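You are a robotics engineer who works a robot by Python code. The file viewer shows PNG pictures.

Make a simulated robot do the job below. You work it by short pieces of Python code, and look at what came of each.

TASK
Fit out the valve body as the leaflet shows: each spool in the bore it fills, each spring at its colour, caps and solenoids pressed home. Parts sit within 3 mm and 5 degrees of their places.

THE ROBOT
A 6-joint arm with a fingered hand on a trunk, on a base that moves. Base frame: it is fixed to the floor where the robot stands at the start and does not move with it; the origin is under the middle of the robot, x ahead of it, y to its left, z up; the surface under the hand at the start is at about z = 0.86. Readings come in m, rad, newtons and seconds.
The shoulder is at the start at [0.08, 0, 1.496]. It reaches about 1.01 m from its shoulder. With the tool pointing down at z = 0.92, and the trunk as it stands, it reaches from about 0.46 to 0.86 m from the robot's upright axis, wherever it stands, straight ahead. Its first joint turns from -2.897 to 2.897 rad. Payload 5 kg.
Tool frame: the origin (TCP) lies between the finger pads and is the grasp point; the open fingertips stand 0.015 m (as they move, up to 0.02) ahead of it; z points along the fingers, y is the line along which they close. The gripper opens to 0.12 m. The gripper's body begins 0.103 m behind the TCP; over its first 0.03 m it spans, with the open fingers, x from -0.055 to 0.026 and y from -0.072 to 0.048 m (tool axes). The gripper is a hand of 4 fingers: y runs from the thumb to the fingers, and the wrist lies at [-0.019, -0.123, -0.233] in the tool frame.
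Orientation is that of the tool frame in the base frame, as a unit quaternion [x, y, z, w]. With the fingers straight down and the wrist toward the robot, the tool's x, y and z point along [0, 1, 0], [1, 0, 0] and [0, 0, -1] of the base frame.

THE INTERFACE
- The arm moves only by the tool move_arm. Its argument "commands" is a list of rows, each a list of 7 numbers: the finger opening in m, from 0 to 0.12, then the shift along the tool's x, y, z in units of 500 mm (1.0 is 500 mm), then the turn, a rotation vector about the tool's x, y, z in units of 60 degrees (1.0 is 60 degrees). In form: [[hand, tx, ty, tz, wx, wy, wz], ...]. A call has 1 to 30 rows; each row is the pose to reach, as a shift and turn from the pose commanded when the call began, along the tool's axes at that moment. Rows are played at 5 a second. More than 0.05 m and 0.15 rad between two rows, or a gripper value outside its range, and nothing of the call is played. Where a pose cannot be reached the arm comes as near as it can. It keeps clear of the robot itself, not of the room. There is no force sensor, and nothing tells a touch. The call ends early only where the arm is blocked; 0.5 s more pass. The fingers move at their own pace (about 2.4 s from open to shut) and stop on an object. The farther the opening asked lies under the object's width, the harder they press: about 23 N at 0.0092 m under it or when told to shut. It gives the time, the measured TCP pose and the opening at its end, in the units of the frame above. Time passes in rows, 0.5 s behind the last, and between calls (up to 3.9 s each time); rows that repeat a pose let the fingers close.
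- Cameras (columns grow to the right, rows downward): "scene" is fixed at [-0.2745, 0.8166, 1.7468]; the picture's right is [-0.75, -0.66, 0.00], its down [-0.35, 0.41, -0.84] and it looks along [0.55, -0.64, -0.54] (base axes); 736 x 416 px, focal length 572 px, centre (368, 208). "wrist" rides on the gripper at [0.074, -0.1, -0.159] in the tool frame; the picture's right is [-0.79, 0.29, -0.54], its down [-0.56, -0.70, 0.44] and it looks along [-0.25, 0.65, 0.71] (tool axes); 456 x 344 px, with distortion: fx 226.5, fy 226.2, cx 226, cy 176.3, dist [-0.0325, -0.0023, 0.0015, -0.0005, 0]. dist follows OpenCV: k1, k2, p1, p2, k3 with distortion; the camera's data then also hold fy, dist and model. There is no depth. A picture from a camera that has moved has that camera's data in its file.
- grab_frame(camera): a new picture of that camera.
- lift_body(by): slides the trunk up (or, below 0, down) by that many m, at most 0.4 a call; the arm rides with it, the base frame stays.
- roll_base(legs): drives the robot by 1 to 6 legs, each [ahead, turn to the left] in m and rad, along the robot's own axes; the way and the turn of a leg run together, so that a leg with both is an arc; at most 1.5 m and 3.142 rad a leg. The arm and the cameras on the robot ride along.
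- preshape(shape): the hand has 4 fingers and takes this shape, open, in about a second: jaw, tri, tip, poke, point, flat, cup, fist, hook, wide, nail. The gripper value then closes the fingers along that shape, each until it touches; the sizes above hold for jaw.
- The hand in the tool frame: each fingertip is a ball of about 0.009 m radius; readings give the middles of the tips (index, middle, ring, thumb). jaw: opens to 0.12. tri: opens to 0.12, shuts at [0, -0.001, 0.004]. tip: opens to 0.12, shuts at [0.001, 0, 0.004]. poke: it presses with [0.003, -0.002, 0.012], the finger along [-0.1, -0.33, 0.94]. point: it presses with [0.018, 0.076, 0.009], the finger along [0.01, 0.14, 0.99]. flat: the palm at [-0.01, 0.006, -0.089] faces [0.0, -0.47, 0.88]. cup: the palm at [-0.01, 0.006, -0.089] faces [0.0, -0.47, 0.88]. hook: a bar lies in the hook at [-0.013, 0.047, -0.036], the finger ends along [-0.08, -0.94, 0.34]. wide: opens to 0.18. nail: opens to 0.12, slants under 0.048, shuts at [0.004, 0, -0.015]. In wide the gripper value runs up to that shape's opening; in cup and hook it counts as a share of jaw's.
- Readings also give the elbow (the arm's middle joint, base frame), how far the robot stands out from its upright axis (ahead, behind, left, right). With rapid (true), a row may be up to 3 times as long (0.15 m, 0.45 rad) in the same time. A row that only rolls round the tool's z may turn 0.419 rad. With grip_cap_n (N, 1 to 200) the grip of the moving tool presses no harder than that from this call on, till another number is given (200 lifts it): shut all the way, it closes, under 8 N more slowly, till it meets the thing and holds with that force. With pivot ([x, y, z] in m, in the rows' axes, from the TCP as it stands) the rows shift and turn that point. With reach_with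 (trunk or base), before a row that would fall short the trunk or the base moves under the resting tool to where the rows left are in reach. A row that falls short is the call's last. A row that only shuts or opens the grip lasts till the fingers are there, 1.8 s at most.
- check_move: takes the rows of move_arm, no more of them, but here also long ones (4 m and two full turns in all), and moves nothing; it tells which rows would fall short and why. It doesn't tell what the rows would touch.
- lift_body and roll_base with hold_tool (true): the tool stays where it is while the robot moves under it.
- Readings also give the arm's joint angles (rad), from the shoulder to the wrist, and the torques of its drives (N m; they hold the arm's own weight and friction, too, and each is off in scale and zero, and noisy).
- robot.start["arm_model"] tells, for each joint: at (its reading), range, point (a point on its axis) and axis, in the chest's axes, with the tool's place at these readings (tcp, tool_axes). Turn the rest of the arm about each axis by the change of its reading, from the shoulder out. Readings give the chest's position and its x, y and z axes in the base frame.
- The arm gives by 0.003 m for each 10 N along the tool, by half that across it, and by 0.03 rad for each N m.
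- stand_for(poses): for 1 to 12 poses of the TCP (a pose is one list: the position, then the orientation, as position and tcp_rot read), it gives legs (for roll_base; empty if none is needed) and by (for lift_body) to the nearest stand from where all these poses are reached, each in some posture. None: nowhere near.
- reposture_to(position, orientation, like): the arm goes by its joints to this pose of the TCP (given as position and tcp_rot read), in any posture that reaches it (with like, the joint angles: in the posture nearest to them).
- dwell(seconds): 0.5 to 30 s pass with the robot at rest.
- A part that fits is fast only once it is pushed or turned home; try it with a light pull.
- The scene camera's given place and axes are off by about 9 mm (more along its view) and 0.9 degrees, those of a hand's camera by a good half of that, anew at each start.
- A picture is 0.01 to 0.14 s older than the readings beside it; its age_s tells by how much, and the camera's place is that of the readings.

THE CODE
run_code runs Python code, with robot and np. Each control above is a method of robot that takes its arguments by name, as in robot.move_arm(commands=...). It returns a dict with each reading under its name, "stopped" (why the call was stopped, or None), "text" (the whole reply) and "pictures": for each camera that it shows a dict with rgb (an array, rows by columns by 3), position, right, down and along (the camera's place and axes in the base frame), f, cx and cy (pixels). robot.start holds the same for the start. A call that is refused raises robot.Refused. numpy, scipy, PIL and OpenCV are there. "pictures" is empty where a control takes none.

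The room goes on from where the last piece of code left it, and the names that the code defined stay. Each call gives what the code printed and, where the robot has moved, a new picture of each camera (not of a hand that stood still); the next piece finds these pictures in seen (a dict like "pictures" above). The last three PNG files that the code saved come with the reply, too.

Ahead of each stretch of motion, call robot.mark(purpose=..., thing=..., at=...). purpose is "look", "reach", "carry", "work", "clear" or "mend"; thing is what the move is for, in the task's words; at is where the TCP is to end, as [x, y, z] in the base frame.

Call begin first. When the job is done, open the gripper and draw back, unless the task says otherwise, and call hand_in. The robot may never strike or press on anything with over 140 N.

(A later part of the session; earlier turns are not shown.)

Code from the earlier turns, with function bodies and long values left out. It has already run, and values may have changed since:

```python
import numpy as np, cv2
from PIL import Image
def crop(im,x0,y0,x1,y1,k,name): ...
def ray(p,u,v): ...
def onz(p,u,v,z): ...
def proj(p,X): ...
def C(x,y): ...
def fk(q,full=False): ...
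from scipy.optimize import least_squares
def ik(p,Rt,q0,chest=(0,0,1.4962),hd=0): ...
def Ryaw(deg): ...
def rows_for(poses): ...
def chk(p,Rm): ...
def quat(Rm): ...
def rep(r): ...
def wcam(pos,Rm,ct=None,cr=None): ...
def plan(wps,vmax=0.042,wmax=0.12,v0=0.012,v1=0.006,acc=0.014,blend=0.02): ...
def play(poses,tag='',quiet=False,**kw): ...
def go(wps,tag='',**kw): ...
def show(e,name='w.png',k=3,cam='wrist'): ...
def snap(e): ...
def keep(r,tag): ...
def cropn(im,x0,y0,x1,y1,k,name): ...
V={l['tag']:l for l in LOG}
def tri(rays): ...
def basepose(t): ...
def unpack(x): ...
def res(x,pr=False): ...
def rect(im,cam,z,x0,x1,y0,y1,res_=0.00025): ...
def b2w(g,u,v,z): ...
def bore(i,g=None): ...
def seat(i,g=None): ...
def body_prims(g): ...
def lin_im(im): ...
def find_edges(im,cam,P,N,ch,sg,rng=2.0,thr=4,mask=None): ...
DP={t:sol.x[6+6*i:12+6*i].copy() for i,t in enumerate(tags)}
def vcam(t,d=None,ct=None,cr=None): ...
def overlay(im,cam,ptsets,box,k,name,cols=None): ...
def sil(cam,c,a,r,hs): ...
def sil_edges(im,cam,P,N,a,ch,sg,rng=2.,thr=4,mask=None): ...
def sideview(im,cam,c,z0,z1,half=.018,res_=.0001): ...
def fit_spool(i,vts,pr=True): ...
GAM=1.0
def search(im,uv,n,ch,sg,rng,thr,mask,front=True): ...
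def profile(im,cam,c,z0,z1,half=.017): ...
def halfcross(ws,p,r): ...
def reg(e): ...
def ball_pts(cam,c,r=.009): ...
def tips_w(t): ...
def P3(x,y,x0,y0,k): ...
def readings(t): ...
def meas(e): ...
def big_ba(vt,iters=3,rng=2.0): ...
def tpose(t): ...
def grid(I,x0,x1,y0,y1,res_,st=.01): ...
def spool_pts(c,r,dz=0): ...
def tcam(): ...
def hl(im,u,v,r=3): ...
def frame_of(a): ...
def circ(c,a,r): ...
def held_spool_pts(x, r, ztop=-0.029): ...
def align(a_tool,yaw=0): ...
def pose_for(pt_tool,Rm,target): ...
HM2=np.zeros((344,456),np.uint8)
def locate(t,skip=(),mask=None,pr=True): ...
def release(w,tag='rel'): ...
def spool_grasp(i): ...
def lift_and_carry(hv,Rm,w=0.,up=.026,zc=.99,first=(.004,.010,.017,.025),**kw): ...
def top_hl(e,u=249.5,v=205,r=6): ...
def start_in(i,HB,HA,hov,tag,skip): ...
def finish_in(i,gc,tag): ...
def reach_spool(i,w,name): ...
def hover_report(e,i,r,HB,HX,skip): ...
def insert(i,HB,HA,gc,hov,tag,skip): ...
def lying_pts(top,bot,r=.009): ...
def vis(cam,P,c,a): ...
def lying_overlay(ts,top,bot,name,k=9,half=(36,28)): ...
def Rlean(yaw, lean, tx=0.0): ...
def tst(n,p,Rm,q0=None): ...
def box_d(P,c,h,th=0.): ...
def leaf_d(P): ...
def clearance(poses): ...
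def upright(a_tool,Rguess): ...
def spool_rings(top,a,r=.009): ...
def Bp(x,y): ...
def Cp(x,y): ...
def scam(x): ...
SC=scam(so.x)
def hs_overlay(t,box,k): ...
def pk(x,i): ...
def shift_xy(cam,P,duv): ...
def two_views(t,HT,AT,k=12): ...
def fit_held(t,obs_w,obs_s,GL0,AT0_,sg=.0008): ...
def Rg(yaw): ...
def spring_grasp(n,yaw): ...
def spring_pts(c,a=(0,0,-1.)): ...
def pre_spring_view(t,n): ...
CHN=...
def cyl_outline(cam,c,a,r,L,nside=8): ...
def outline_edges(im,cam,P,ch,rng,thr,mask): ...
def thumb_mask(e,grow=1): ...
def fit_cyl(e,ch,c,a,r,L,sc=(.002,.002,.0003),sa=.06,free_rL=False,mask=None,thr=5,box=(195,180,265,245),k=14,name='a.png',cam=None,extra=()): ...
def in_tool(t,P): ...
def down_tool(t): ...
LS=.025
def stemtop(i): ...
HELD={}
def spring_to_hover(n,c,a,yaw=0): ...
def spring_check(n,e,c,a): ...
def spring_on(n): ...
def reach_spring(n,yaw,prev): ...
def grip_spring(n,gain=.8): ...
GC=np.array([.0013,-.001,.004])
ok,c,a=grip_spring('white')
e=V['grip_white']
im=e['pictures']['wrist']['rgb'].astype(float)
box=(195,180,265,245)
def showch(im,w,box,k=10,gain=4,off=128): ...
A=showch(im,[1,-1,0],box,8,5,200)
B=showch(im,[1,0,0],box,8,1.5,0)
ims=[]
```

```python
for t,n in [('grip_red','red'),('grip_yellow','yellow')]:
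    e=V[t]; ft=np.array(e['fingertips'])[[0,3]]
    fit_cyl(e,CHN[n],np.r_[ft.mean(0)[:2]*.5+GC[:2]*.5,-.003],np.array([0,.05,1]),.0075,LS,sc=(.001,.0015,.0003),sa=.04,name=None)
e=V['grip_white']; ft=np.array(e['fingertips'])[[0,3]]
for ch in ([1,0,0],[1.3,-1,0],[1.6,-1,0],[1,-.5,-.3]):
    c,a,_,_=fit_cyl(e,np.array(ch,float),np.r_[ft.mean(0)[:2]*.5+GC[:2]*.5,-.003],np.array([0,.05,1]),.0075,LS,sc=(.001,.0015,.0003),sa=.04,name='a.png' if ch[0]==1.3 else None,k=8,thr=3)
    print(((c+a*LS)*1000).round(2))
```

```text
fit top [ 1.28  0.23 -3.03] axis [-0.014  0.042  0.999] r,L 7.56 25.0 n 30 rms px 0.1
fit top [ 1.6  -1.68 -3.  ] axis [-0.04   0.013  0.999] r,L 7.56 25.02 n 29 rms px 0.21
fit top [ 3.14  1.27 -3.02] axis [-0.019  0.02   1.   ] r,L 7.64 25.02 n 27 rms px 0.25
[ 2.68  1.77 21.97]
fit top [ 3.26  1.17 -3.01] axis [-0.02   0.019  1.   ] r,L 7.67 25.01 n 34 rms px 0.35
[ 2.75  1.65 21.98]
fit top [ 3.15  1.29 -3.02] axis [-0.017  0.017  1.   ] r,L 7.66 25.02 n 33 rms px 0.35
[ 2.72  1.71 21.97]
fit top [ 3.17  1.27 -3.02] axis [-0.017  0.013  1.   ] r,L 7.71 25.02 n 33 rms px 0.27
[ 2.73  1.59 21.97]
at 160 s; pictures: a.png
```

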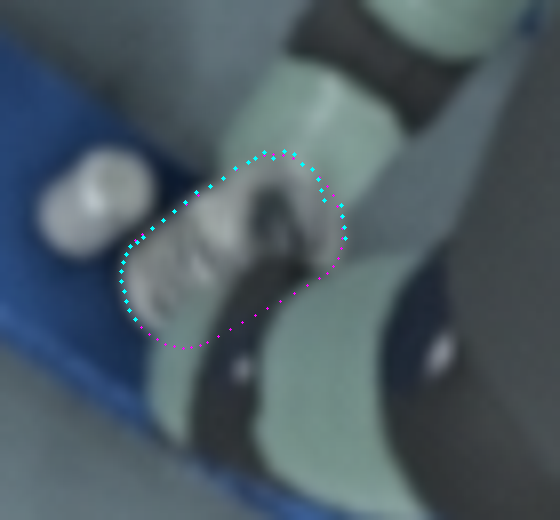

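```python
CHN['white']=np.array([1.3,-1,0])
c=np.array([.0030,.0006,-.0033]); a=np.array([-.015,.025,1]); a/=np.linalg.norm(a)
e=spring_to_hover('white',c,a,0)
```

```text
t 163.8 stopped None pos [0.3766, -0.2632, 0.9696] err mm [0.6 1.4 0.1] rot err deg [-0.05  0.03  0.  ] w 0.0135
[[0.0016, 0.0147, 0.0043], [-0.0108, -0.0022, -0.0692], [-0.0334, -0.0056, -0.0781], [0.0013, -0.0133, 0.0028]]
located hov_white dp [0.54 0.92 0.64] rot [-0.06  0.01 -0.03] vs reading [ 0.   -0.52  0.8 ] [-0.    0.   -0.04] 327 0.22
fit top [ 4.11  1.37 -3.31] axis [-0.025 -0.008  1.   ] r,L 7.7 25.02 n 27 rms px 0.27
bottom - stem top [0.69 1.25 4.66] tilt [-0.033 -0.011 -0.999]
at 164 s; pictures: scene, wrist, a.png
```

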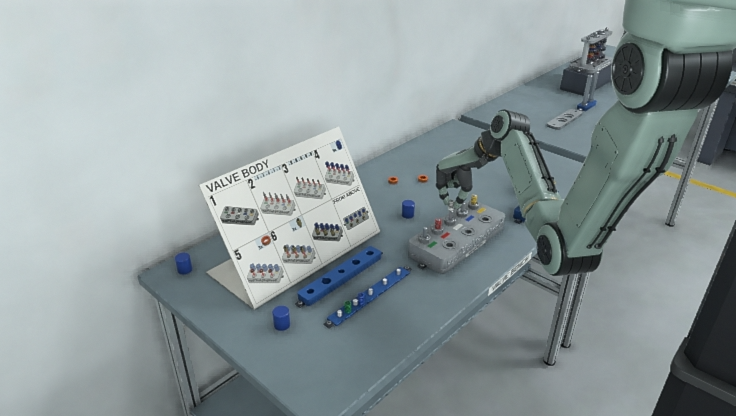

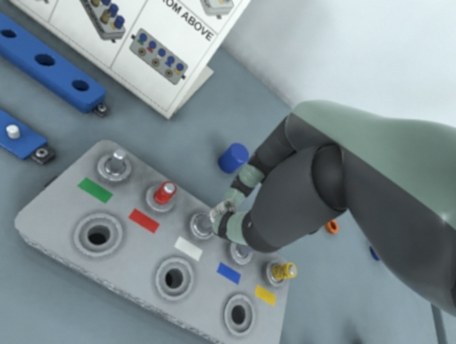

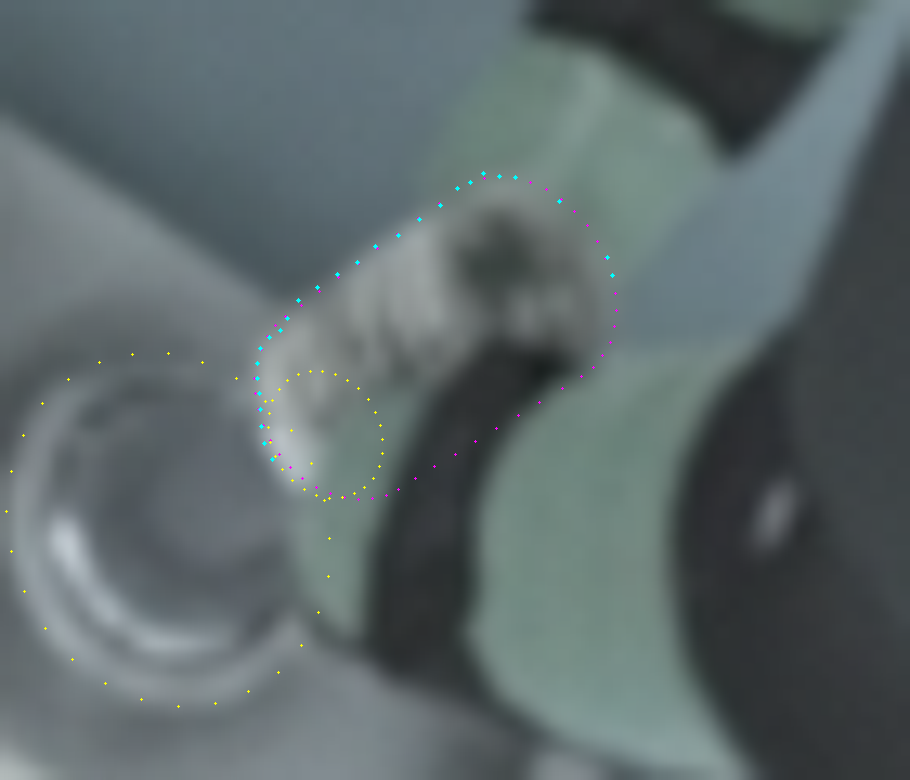

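```python
print(spring_on('white'))
```

```text
t 165.1 stopped None pos [0.3765, -0.266, 0.9596] err mm [ 1.9  0.  -0.3] rot err deg [-0.13  0.12  0.  ] w 0.0135
located on_white dp [ 1.06  0.55 -0.31] rot [-0.15  0.17 -0.  ] vs reading [-0.27  0.21  0.05] [-0.02  0.05 -0.05] 327 0.23
fit top [ 4.22  1.54 -3.45] axis [-0.02  -0.002  1.   ] r,L 7.53 25.0 n 28 rms px 0.2
shift [ 0.11  0.18 -0.14] [0.005 0.005 0.   ] [-1.43, 17.5, -0.03, 10.87, 1.09, 1.03, -0.37] [-1.38, 16.74, 0.05, 10.72, 1.24, 0.94, -0.43]
t 166.6 stopped None pos [0.3738, -0.2654, 0.9404] err mm [-0.5  0.5  0. ] rot err deg [-0.21  0.04  0.08] w 0.0132
fit top [ 4.19  1.6  -3.89] axis [-0.043  0.023  0.999] r,L 7.57 24.98 n 24 rms px 0.31
shift [ 0.08  0.23 -0.58] [-0.018  0.03  -0.001] [-1.58, 16.51, 0.15, 9.9, 1.14, 0.57, -0.39]
True
at 167 s; pictures: scene, wrist, a.png, b.png
```

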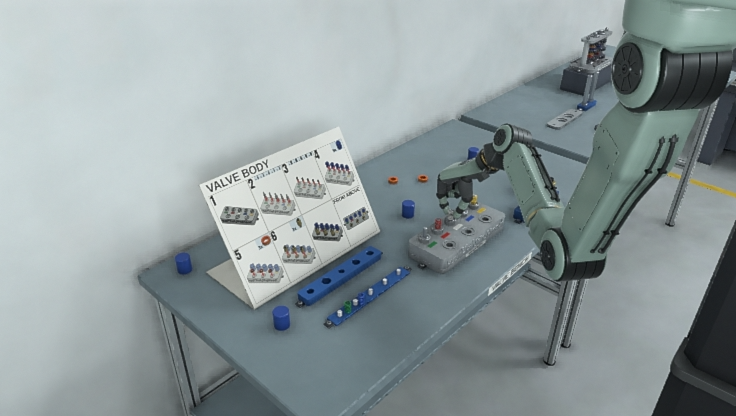

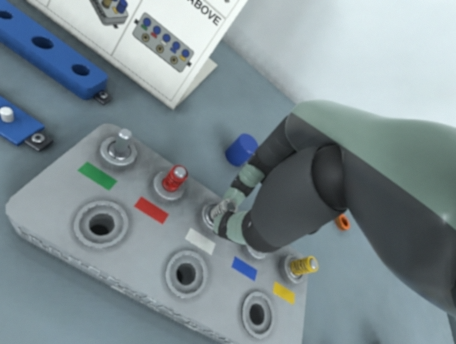

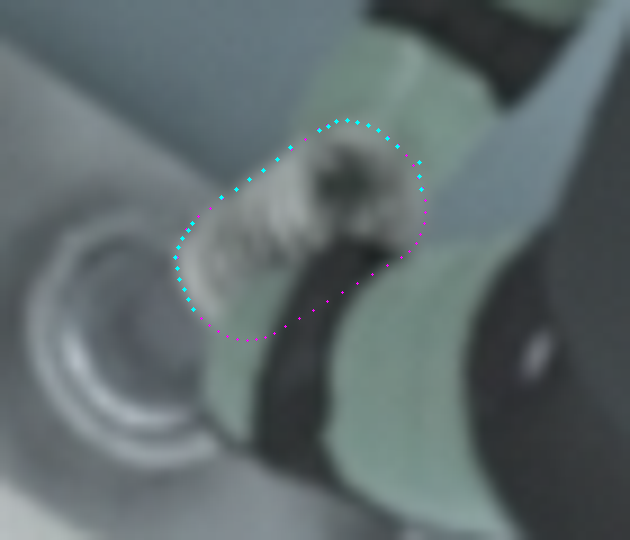

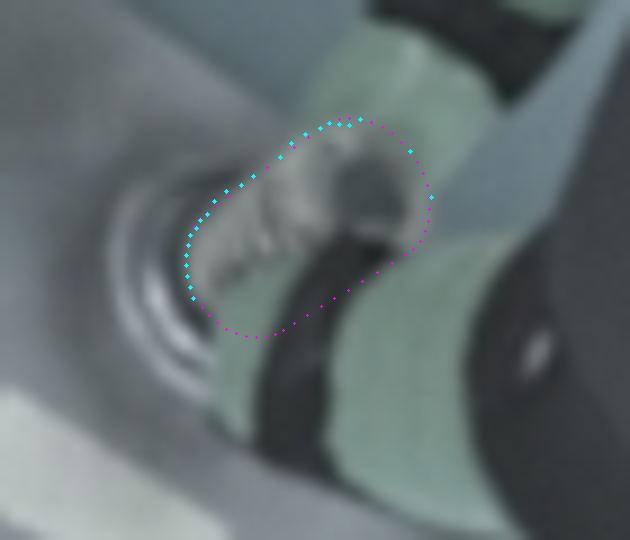

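```python
e=reach_spring('blue',0,'white')
```

```text
t 171.6 stopped None pos [0.3765, 0.0915, 0.8848] err mm [-0.9  1.6 -1.5] rot err deg [ 0.01 -0.02  0.32] w 0.0273
predicted top in tool [ 1.49 -0.09 -3.9 ]
fit top [ 1.8  -0.33 -3.89] axis [-0.001  0.039  0.999] r,L 7.53 24.98 n 33 rms px 0.32
offset from grip centre [0.49 0.94 0.  ]
at 172 s; pictures: scene, wrist, c.png, a.png
```

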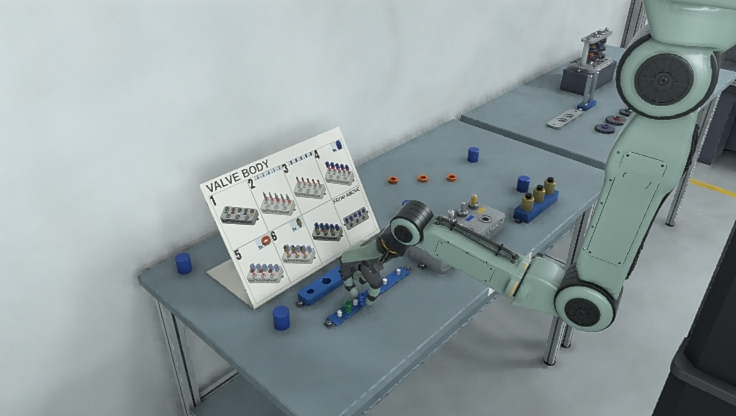

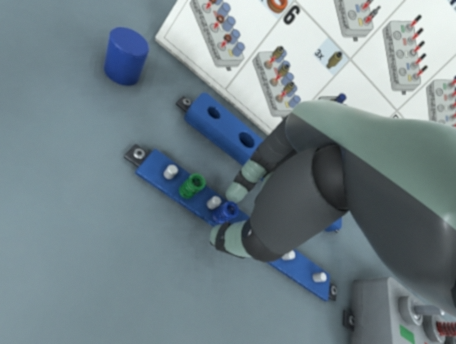

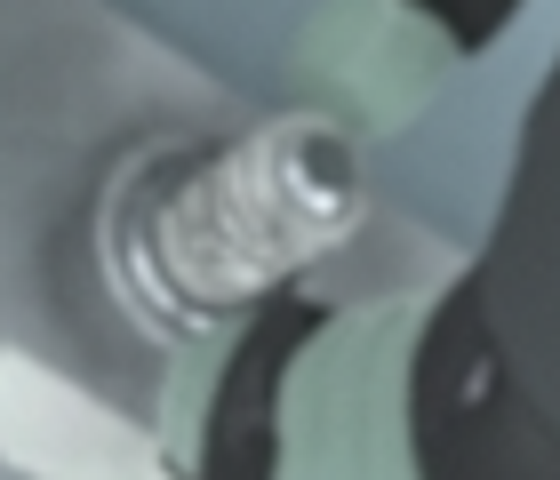

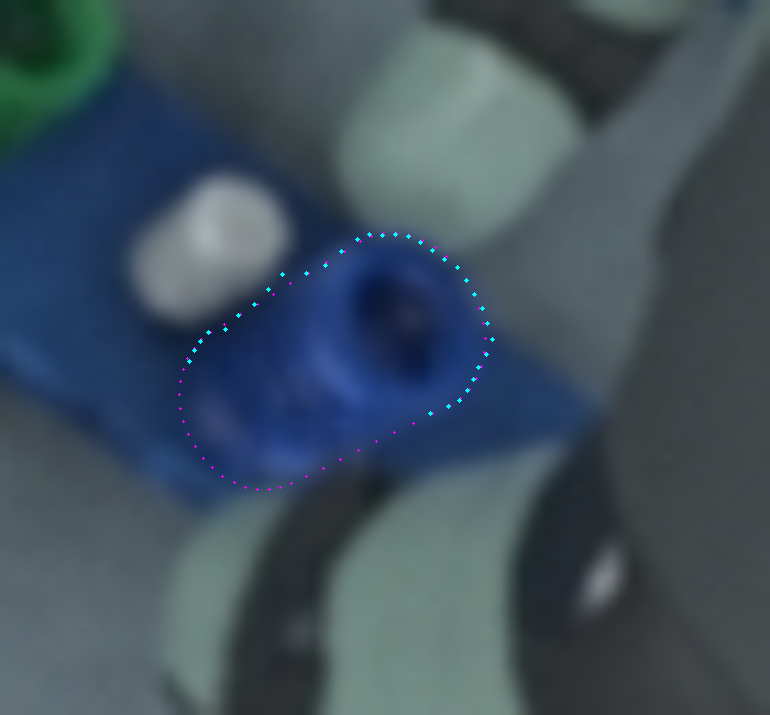

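```python
HELD['dx']=np.zeros(3)
ok,c,a=grip_spring('blue'); print(ok)
if ok: e=spring_to_hover('blue',c,a,0)
```

```text
t 173.1 stopped None pos [0.3767, 0.0913, 0.8853] err mm [-0.7  1.4 -1. ] rot err deg [ 0.08 -0.26  0.16] w 0.009
[[0.0017, 0.0116, 0.0053], [0.0001, -0.0169, 0.0044]]
fit top [ 3.18 -2.78 -3.82] axis [-0.028  0.081  0.996] r,L 7.48 24.97 n 27 rms px 0.31
True
t 177.2 stopped None pos [0.3778, -0.3179, 0.9684] err mm [ 0.8  0.5 -0.3] rot err deg [-0.04  0.1   0.41] w 0.0089
[[0.0017, 0.0116, 0.0053], [-0.0109, -0.0036, -0.0686], [-0.0332, -0.0047, -0.0787], [0.0001, -0.0169, 0.0044]]
located hov_blue dp [ 0.15 -0.35 -0.11] rot [-0.09  0.13  0.27] vs reading [-0.28 -0.2  -0.29] [ 0.    0.02 -0.07] 348 0.24
fit top [ 3.35 -2.81 -3.8 ] axis [-0.037  0.083  0.996] r,L 7.43 24.99 n 31 rms px 0.15
bottom - stem top [ 0.29 -0.94  3.88] tilt [-0.001 -0.011 -1.   ]
at 177 s; pictures: scene, wrist, c.png, a.png
```

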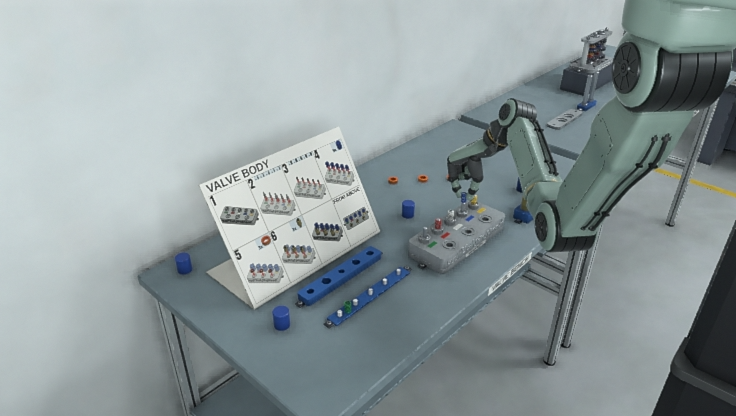

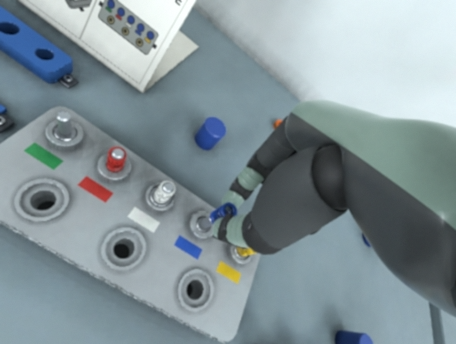

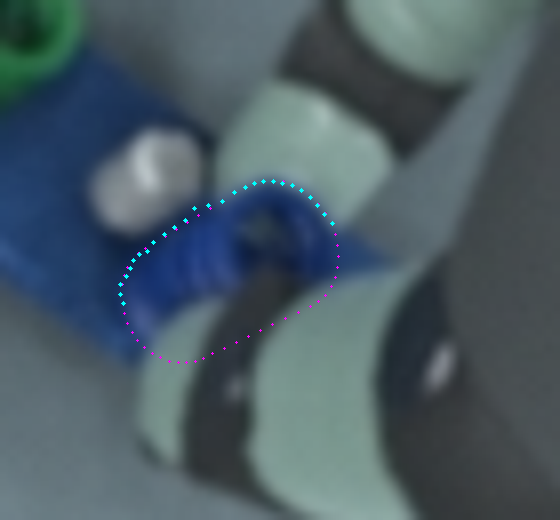

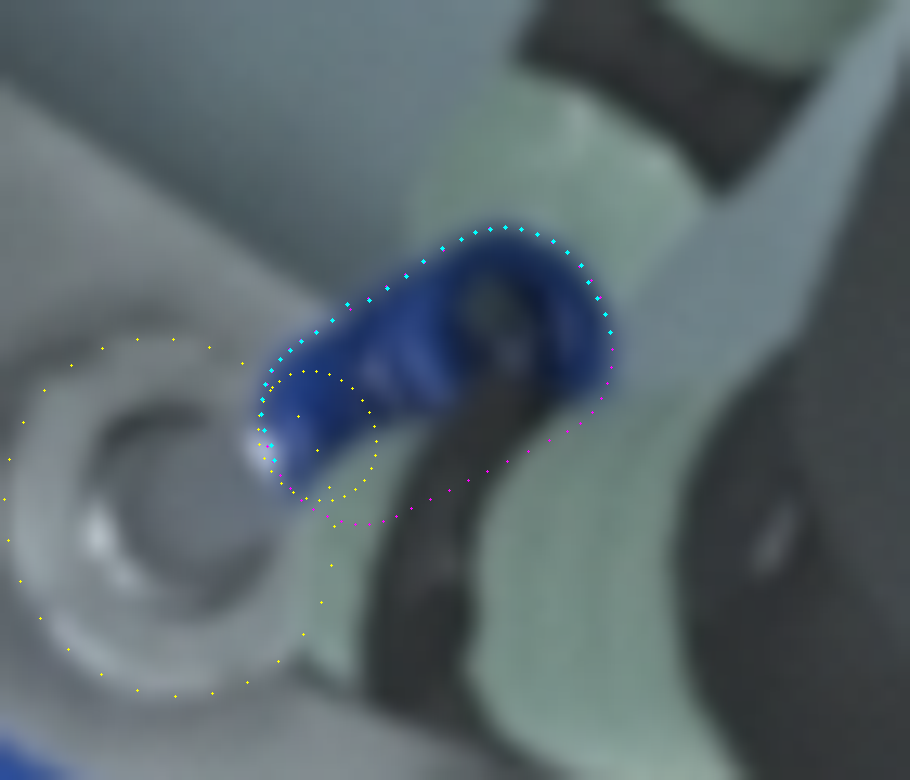

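```python
print(spring_on('blue'))
```

```text
t 178.4 stopped None pos [0.378, -0.318, 0.9589] err mm [ 1.3 -0.3 -0.3] rot err deg [0.1  0.03 0.4 ] w 0.0116
located on_blue dp [ 0.87 -0.16  0.13] rot [0.18 0.03 0.32] vs reading [0.27 0.03 0.63] [ 0.02  0.   -0.03] 346 0.2
fit top [ 3.79 -2.08 -4.75] axis [-0.065  0.034  0.997] r,L 7.56 25.01 n 32 rms px 0.13
shift [ 0.44  0.74 -0.95] [-0.028 -0.049  0.001] [-2.21, 19.91, 0.02, 10.39, 1.07, 0.86, -0.4] [-1.53, 19.6, 0.0, 10.66, 1.19, 0.79, -0.36]
t 179.7 stopped None pos [0.3772, -0.3174, 0.9406] err mm [0.9 0.4 0.9] rot err deg [ 0.18 -0.05  0.4 ] w 0.0116
fit top [ 3.67 -2.02 -4.68] axis [-0.064  0.08   0.995] r,L 7.53 24.99 n 32 rms px 0.14
shift [ 0.32  0.8  -0.88] [-0.027 -0.003 -0.001] [-1.69, 19.11, -0.03, 10.28, 1.16, 0.69, -0.4]
True
at 180 s; pictures: scene, wrist, a.png, b.png
```

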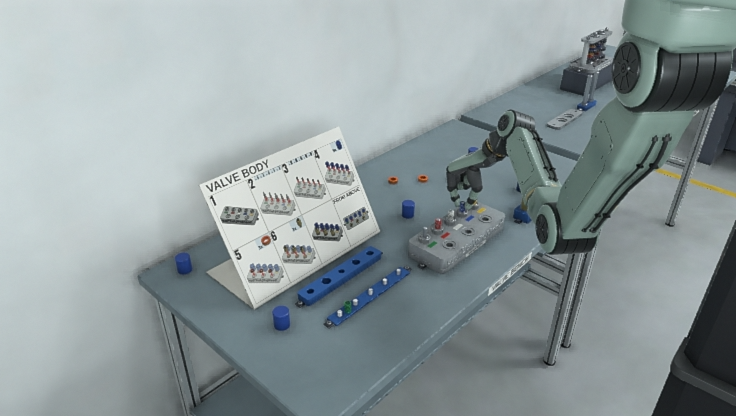

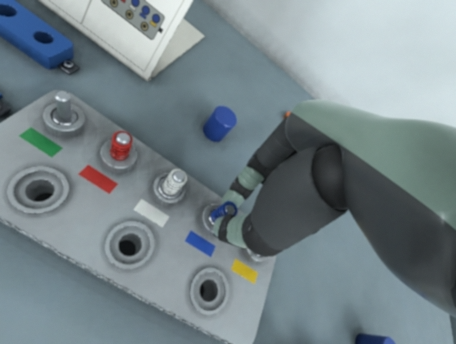

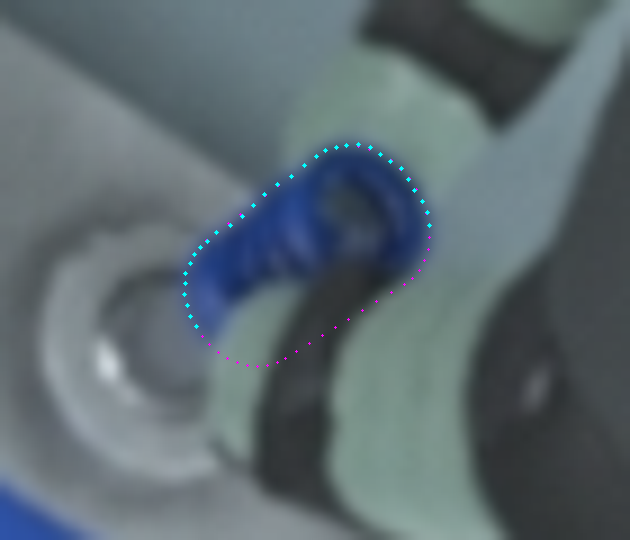

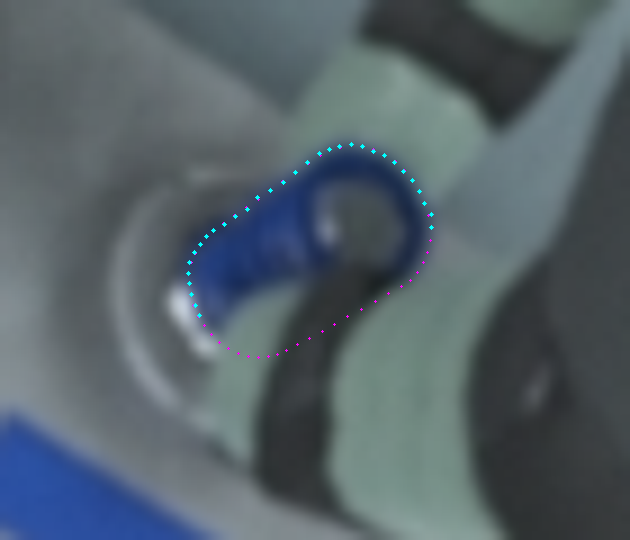

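```python
e=reach_spring('green',0,'blue')
```

```text
t 185.1 stopped None pos [0.3827, 0.1305, 0.8865] err mm [0.8 1.1 0.2] rot err deg [ 0.24  0.06 -0.  ] w 0.0287
predicted top in tool [ 0.85 -1.33 -2.35]
fit top [ 0.41 -0.4  -2.33] axis [-0.005  0.042  0.999] r,L 7.51 24.85 n 43 rms px 0.36
offset from grip centre [-0.92  0.9   0.  ]
at 185 s; pictures: scene, wrist, c.png, a.png
```

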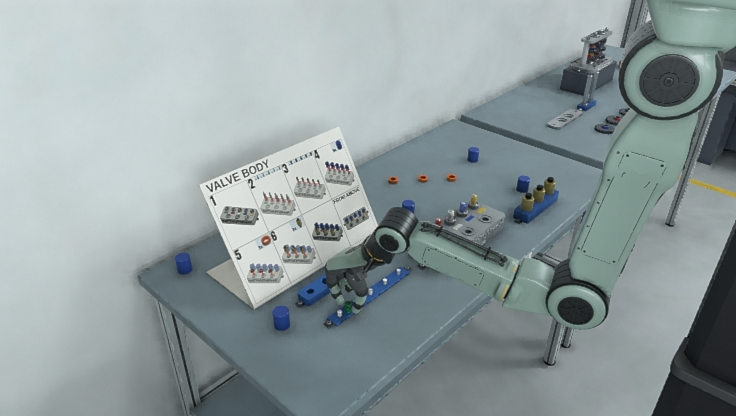

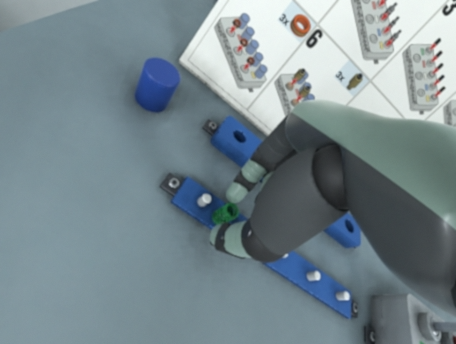

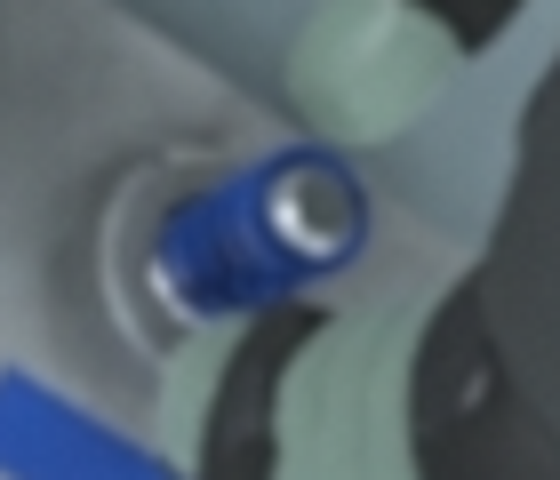

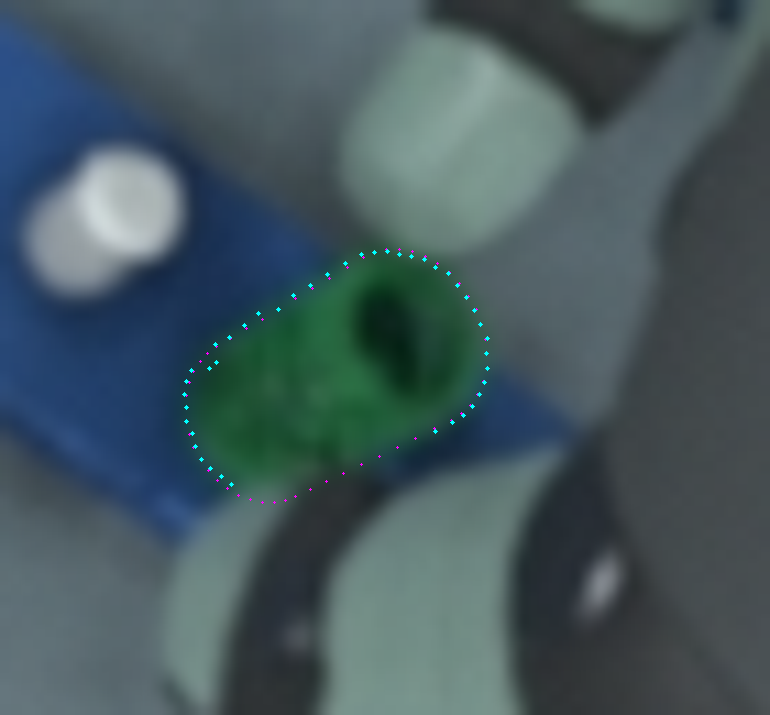

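```python
HELD['dx']=np.zeros(3)
ok,c,a=grip_spring('green'); print(ok)
if ok: e=spring_to_hover('green',c,a,0)
```

```text
t 186.4 stopped None pos [0.3829, 0.1303, 0.8867] err mm [1.  0.9 0.4] rot err deg [ 0.24  0.06 -0.  ] w 0.0121
[[0.0009, 0.0116, 0.0044], [0.0006, -0.0181, 0.003]]
fit top [ 1.21 -2.13 -2.32] axis [-0.009  0.047  0.999] r,L 7.51 24.99 n 31 rms px 0.24
True
t 189.8 stopped None pos [0.3846, -0.1534, 0.9685] err mm [ 1.6  1.9 -1.9] rot err deg [0.15 0.04 0.08] w 0.0081
[[0.0009, 0.0116, 0.0044], [-0.012, -0.0022, -0.0685], [-0.0332, -0.0053, -0.0777], [-0.0004, -0.0174, 0.0044]]
located hov_green dp [ 1.54  1.25 -0.82] rot [0.15 0.02 0.17] vs reading [ 0.47 -0.16  0.51] [-0.    0.    0.05] 211 0.17
fit top [ 1.15 -2.28 -2.33] axis [-0.022  0.043  0.999] r,L 7.56 25.0 n 31 rms px 0.14
bottom - stem top [1.47 0.39 3.19] tilt [-0.005 -0.011 -1.   ]
at 190 s; pictures: scene, wrist, c.png, a.png
```

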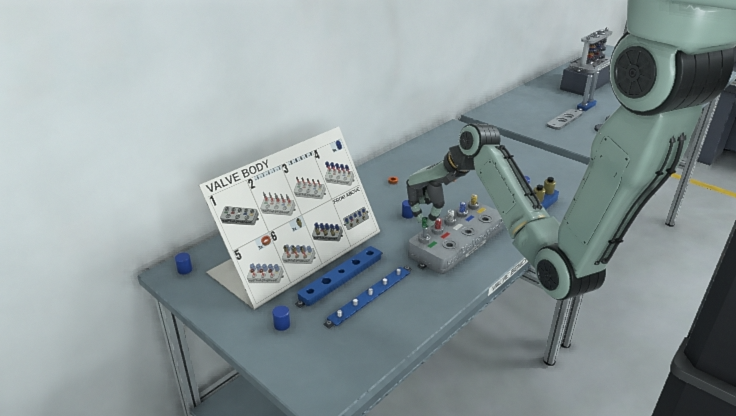

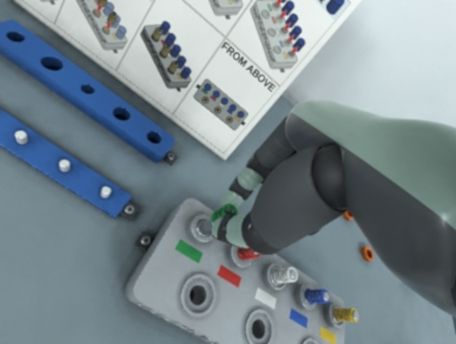

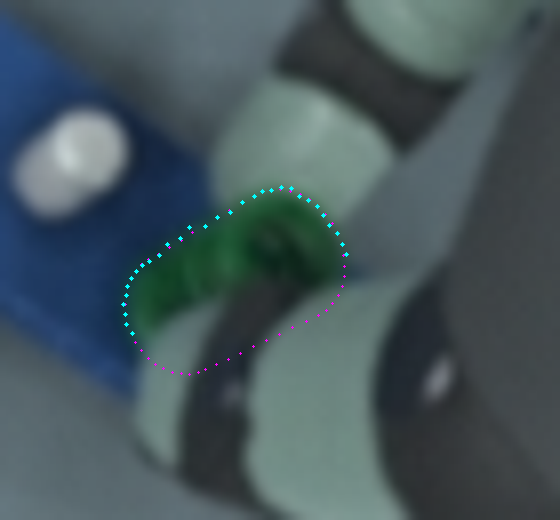

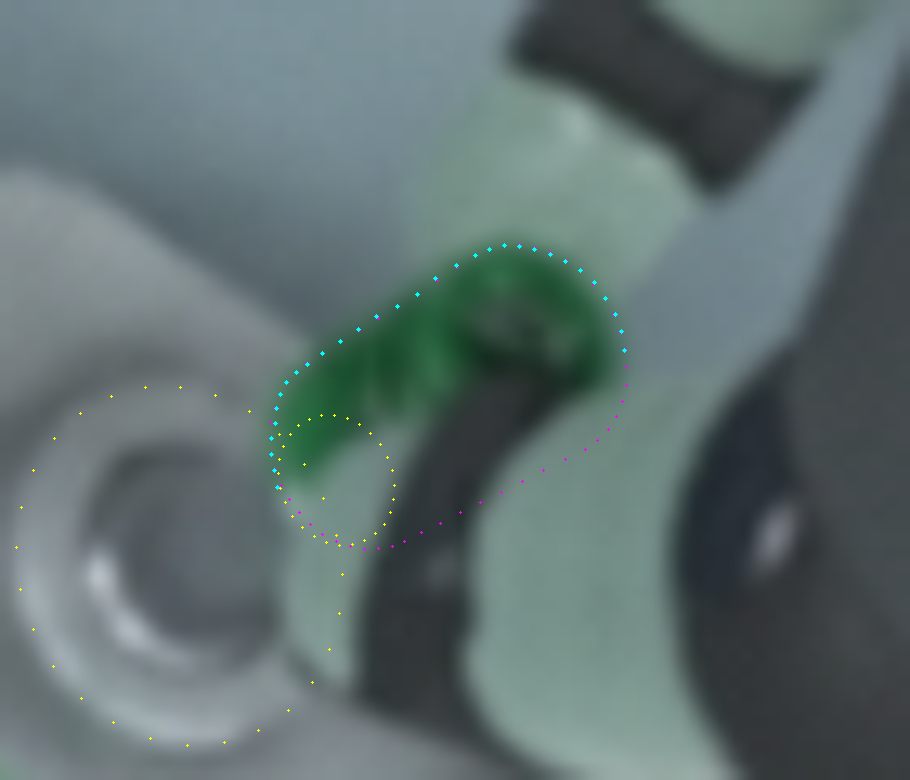

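```python
print(spring_on('green'))
```

```text
t 191.1 stopped None pos [0.3831, -0.1546, 0.9602] err mm [ 1.7  1.4 -0.7] rot err deg [-0.39  0.05  0.17] w 0.0081
located on_green dp [ 1.15  0.35 -0.05] rot [-0.31  0.01  0.22] vs reading [ 0.55 -0.52  0.19] [ 0.04 -0.01  0.01] 214 0.18
fit top [ 1.27 -1.96 -1.96] axis [-0.031  0.053  0.998] r,L 7.46 24.99 n 29 rms px 0.14
shift [0.12 0.32 0.36] [-0.009  0.011 -0.001] [-1.87, 14.7, -0.09, 10.83, 0.82, 1.16, -0.36] [-1.92, 14.76, -0.23, 10.68, 0.82, 1.05, -0.33]
t 192.4 stopped None pos [0.3821, -0.155, 0.9418] err mm [0.5 0.5 0.4] rot err deg [-0.39  0.05  0.17] w 0.0076
fit top [ 1.56 -1.53 -2.24] axis [-0.036  0.05   0.998] r,L 7.53 24.99 n 27 rms px 0.16
shift [0.41 0.75 0.08] [-0.014  0.007 -0.001] [-1.69, 14.34, 0.07, 10.28, 0.95, 1.11, -0.41]
True
at 192 s; pictures: scene, wrist, a.png, b.png
```

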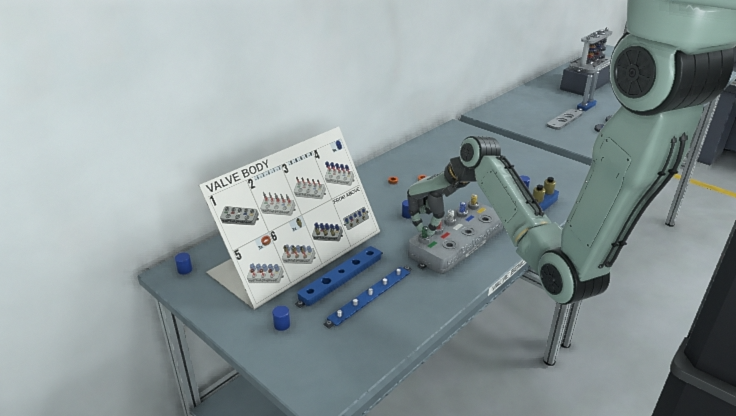

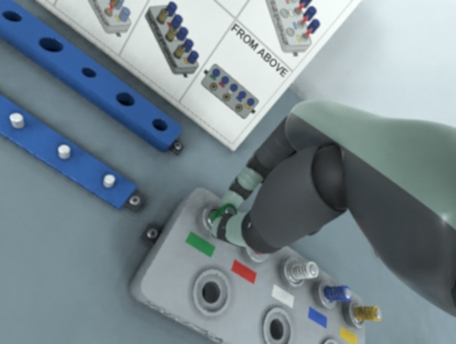

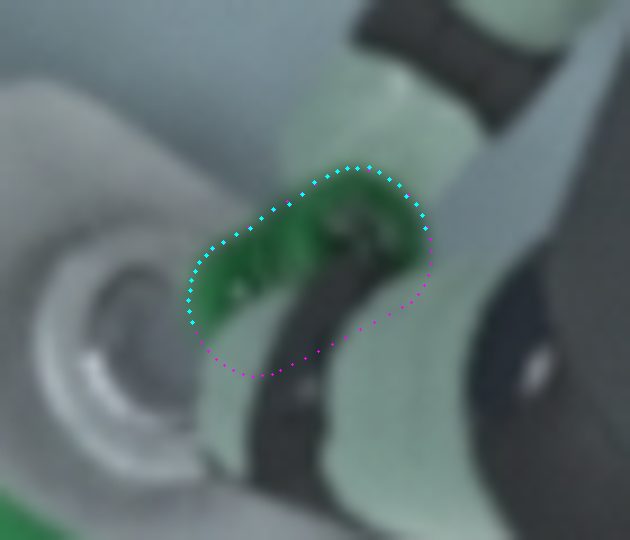

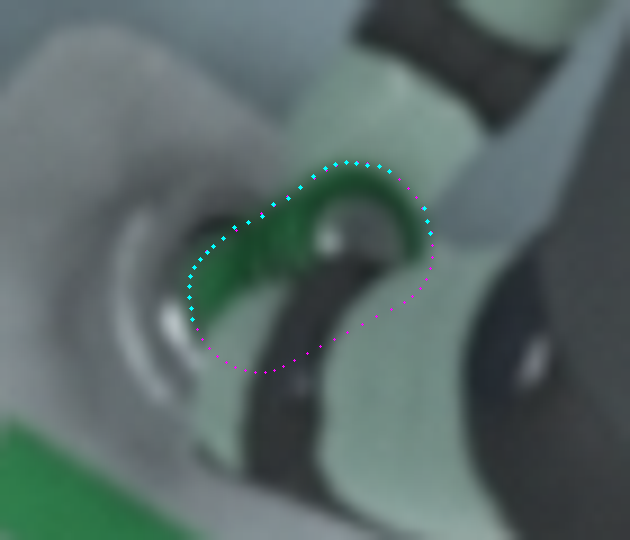

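```python
print(SC.keys(), GAM)
for t in V:
    if t not in DP:
        try: DP[t]=meas(V[t])[0]
        except Exception as ex: print(t,ex)
CAP={'A':(.5245,-.2756),'B':(.35,-.62),'C':(.56,-.69),'D':(.46,.25),'E':(.79,.275)}
scene_now=V['down_green']['pictures']['scene']['rgb']; scene0=V['start']['pictures']['scene']['rgb']
# centres in the scene picture
for n,(u,v) in {'A':(408,209),'B':(523.5,184),'C':(473.5,154.5),'D':(281,318),'E':(184,263.5)}.items():
    P=onz(SC,u,v,.878); print(n,P.round(4)); CAP[n]=tuple(P[:2])
def views_of(P,marg=14):
    out=[]
    for t in V:
        if t in('start','w1'): continue
        cam=vcam(t,DP[t]); X=np.array(P)-cam['position']; z=X@cam['along']
        if z<.05: continue
        x=(X@cam['right'])/z; y=(X@cam['down'])/z
        if x*x+y*y>2: continue
        u,v=proj(cam,P)[0]
        if marg<u<456-marg and marg<v<344-marg and HM2[int(v),int(u)]==0: out.append((t,round(u),round(v),round(z,2)))
    return out
for n in CAP: print(n,views_of(np.r_[CAP[n],.878]))
```

```text
dict_keys(['position', 'right', 'down', 'along', 'f', 'cx', 'cy']) 1.0
A [ 0.526  -0.2771  0.878 ]
B [ 0.348  -0.6184  0.878 ]
C [ 0.5658 -0.6841  0.878 ]
D [0.4672 0.2517 0.878 ]
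E [0.7889 0.2803 0.878 ]
A [('afterroll', 169, 267, np.float64(0.45)), ('look1', 193, 151, np.float64(0.37)), ('look3', 295, 266, np.float64(0.37)), ('pre5', 339, 269, np.float64(0.34)), ('grip5', 343, 270, np.float64(0.34)), ('lift5', 314, 273, np.float64(0.37)), ('pre4', 378, 285, np.float64(0.33)), ('grip4', 378, 285, np.float64(0.33)), ('lift4', 351, 289, np.float64(0.36)), ('hov4', 183, 110, np.float64(0.34)), ('ins4a', 185, 108, np.float64(0.33)), ('ins4b', 190, 99, np.float64(0.31)), ('rel4', 190, 99, np.float64(0.31)), ('pre3', 399, 299, np.float64(0.34)), ('grip3', 399, 299, np.float64(0.34)), ('pre2', 416, 309, np.float64(0.35)), ('grip2', 416, 312, np.float64(0.35)), ('pre1', 431, 322, np.float64(0.36)), ('grip1', 431, 323, np.float64(0.36)), ('hov1', 211, 136, np.float64(0.35)), ('ins1a', 212, 134, np.float64(0.34)), ('ins1b', 218, 127, np.float64(0.33)), ('rel1', 218, 126, np.float64(0.33)), ('setE', 250, 319, np.float64(0.19)), ('relE', 250, 319, np.float64(0.19)), ('preE2', 238, 322, np.float64(0.2)), ('gripE2', 252, 321, np.float64(0.19)), ('hov_yellow', 117, 120, np.float64(0.29)), ('on_yellow', 117, 117, np.float64(0.29)), ('down_yellow', 118, 107, np.float64(0.27)), ('rel_yellow', 118, 107, np.float64(0.27)), ('hov_blue', 211, 135, np.float64(0.35)), ('on_blue', 215, 132, np.float64(0.35)), ('down_blue', 220, 125, np.float64(0.33)), ('rel_blue', 220, 125, np.float64(0.33))]
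B [('hov_yellow', 326, 247, np.float64(0.39)), ('on_yellow', 331, 247, np.float64(0.38)), ('down_yellow', 340, 244, np.float64(0.37)), ('rel_yellow', 340, 244, np.float64(0.37))]
C [('afterroll', 310, 322, np.float64(0.58)), ('look1', 352, 247, np.float64(0.5)), ('look3', 420, 326, np.float64(0.5)), ('preT', 285, 279, np.float64(0.6)), ('gripT', 292, 280, np.float64(0.6)), ('preT2', 277, 276, np.float64(0.62)), ('gripT2', 283, 277, np.float64(0.61)), ('liftT2', 280, 277, np.float64(0.61)), ('preT3', 274, 303, np.float64(0.74)), ('gripT3', 280, 303, np.float64(0.73)), ('liftT3', 278, 304, np.float64(0.73))]
D [('pre2', 64, 131, np.float64(0.18)), ('grip2', 60, 134, np.float64(0.18)), ('pre1', 118, 169, np.float64(0.19)), ('grip1', 115, 170, np.float64(0.19)), ('preE', 255, 42, np.float64(0.37)), ('gripE', 261, 36, np.float64(0.36)), ('setE', 284, 30, np.float64(0.48)), ('relE', 284, 30, np.float64(0.48)), ('hov5', 128, 149, np.float64(0.55)), ('preE2', 275, 39, np.float64(0.49)), ('gripE2', 281, 31, np.float64(0.48)), ('setE2', 265, 88, np.float64(0.39)), ('relE2', 267, 86, np.float64(0.39)), ('hov5b', 113, 141, np.float64(0.52)), ('hov5c', 119, 145, np.float64(0.53)), ('ins5a', 117, 142, np.float64(0.52)), ('ins5b', 114, 137, np.float64(0.51)), ('rel5', 114, 137, np.float64(0.51)), ('pre_white', 80, 26, np.float64(0.21)), ('grip_white', 75, 23, np.float64(0.21)), ('pre_blue', 130, 58, np.float64(0.23)), ('grip_blue', 129, 59, np.float64(0.23)), ('pre_green', 159, 87, np.float64(0.23)), ('grip_green', 159, 87, np.float64(0.23))]
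E [('pre1', 217, 30, np.float64(0.39)), ('grip1', 215, 29, np.float64(0.38)), ('hov5', 204, 87, np.float64(0.71)), ('hov5b', 192, 81, np.float64(0.7)), ('hov5c', 196, 81, np.float64(0.7)), ('ins5a', 195, 78, np.float64(0.69)), ('ins5b', 194, 74, np.float64(0.69)), ('rel5', 194, 74, np.float64(0.68))]
at 192 s; pictures: none, as the robot has not moved
```

```python
DOWN=np.array([0,0,-1.])
def fit_standing(xy,views,r=.0175,H=.036,z0=.860,ch=None,free=True,thr=5,name='a.png',k=6,half=26,rng0=4):
    ch=CHN['blue'] if ch is None else ch
    vs=[(t,SC,V[t[2:]]['pictures']['scene']['rgb'],None) if t.startswith('S:') else (t,vcam(t),V[t]['pictures']['wrist']['rgb'],HM2) for t in views]
    x=np.r_[xy,r,H,np.zeros(2*len(vs))]
    ol=lambda x,cam:cyl_outline(cam,np.r_[x[:2],z0+x[3]],DOWN,x[2],x[3])
    for it in range(4):
        obs=[]
        for j,(t,cam,im,m) in enumerate(vs):
            e_,n_,ok,b=outline_edges(im,cam,ol(x,cam),ch,rng0 if it<2 else 2,thr,m); obs.append((e_,n_,ok))
        def f(x):
            o=[]
            for j,((t,cam,im,m),(e_,n_,ok)) in enumerate(zip(vs,obs)):
                o.append(np.sum((proj(cam,ol(x,cam)[ok])+x[4+2*j:6+2*j]-e_[ok])*n_[ok],1)/.5)
            o.append(x[4:]/.4); o.append([(x[2]-r)/(.003 if free else .0001),(x[3]-H)/(.005 if free else .0001)])
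            return np.concatenate(o)
        so=least_squares(f,x,loss='soft_l1',x_scale=np.r_[[1e-3]*4,np.ones(2*len(vs))]); x=so.x
    print('xy',x[:2].round(4),'r,H',(x[2:4]*1000).round(2),'view shifts',x[4:].round(1).reshape(-1,2).tolist())
    if name:
        T=[]
        for (t,cam,im,m) in vs[:8]:
            u,v=proj(cam,np.r_[x[:2],z0+x[3]/2])[0]; u=int(np.clip(u,half,im.shape[1]-half)); v=int(np.clip(v,half,im.shape[0]-half))
            T.append(overlay(im,cam,[ol(x,cam)],(u-half,v-half,u+half,v+half),k,None))
        while len(T)%4: T.append(T[0]*0)
        Image.fromarray(np.vstack([np.hstack(T[i:i+4]) for i in range(0,len(T),4)])).save(name)
    return x[:4]
xa=fit_standing(CAP['A'],['hov_yellow','down_yellow','hov4','ins4b','hov1','on_blue','hov_white','look1','S:start'])
xd=fit_standing(CAP['D'],['pre2','pre1','pre_blue','pre_green','hov5b','setE2','S:start','S:down_green'],name='b.png',half=36,k=5)
xe=fit_standing(CAP['E'],['pre1','grip1','hov5b','ins5a','S:start','S:down_green'],r=xd[2],H=xd[3],free=False,name='c.png')
```

```text
xy [ 0.5241 -0.2751] r,H [17.43 39.24] view shifts [[-0.2, 0.1], [0.4, 0.4], [-0.1, -0.3], [-0.1, -0.5], [0.1, -0.2], [0.1, -0.1], [0.5, 0.1], [0.1, -0.0], [0.2, 0.0]]
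xy [0.4625 0.2536] r,H [17.63 39.3 ] view shifts [[0.0, 0.0], [0.7, 0.2], [-0.0, 0.4], [0.8, -0.7], [0.0, -0.5], [1.2, -0.5], [-0.2, -0.8], [-0.2, -0.8]]
xy [0.7866 0.2817] r,H [17.11 39.31] view shifts [[0.2, 0.0], [-0.2, 1.0], [-1.1, 0.1], [-0.0, 0.0], [-0.2, -0.2], [-0.3, -0.2]]
at 192 s; pictures: a.png, b.png, c.png
```

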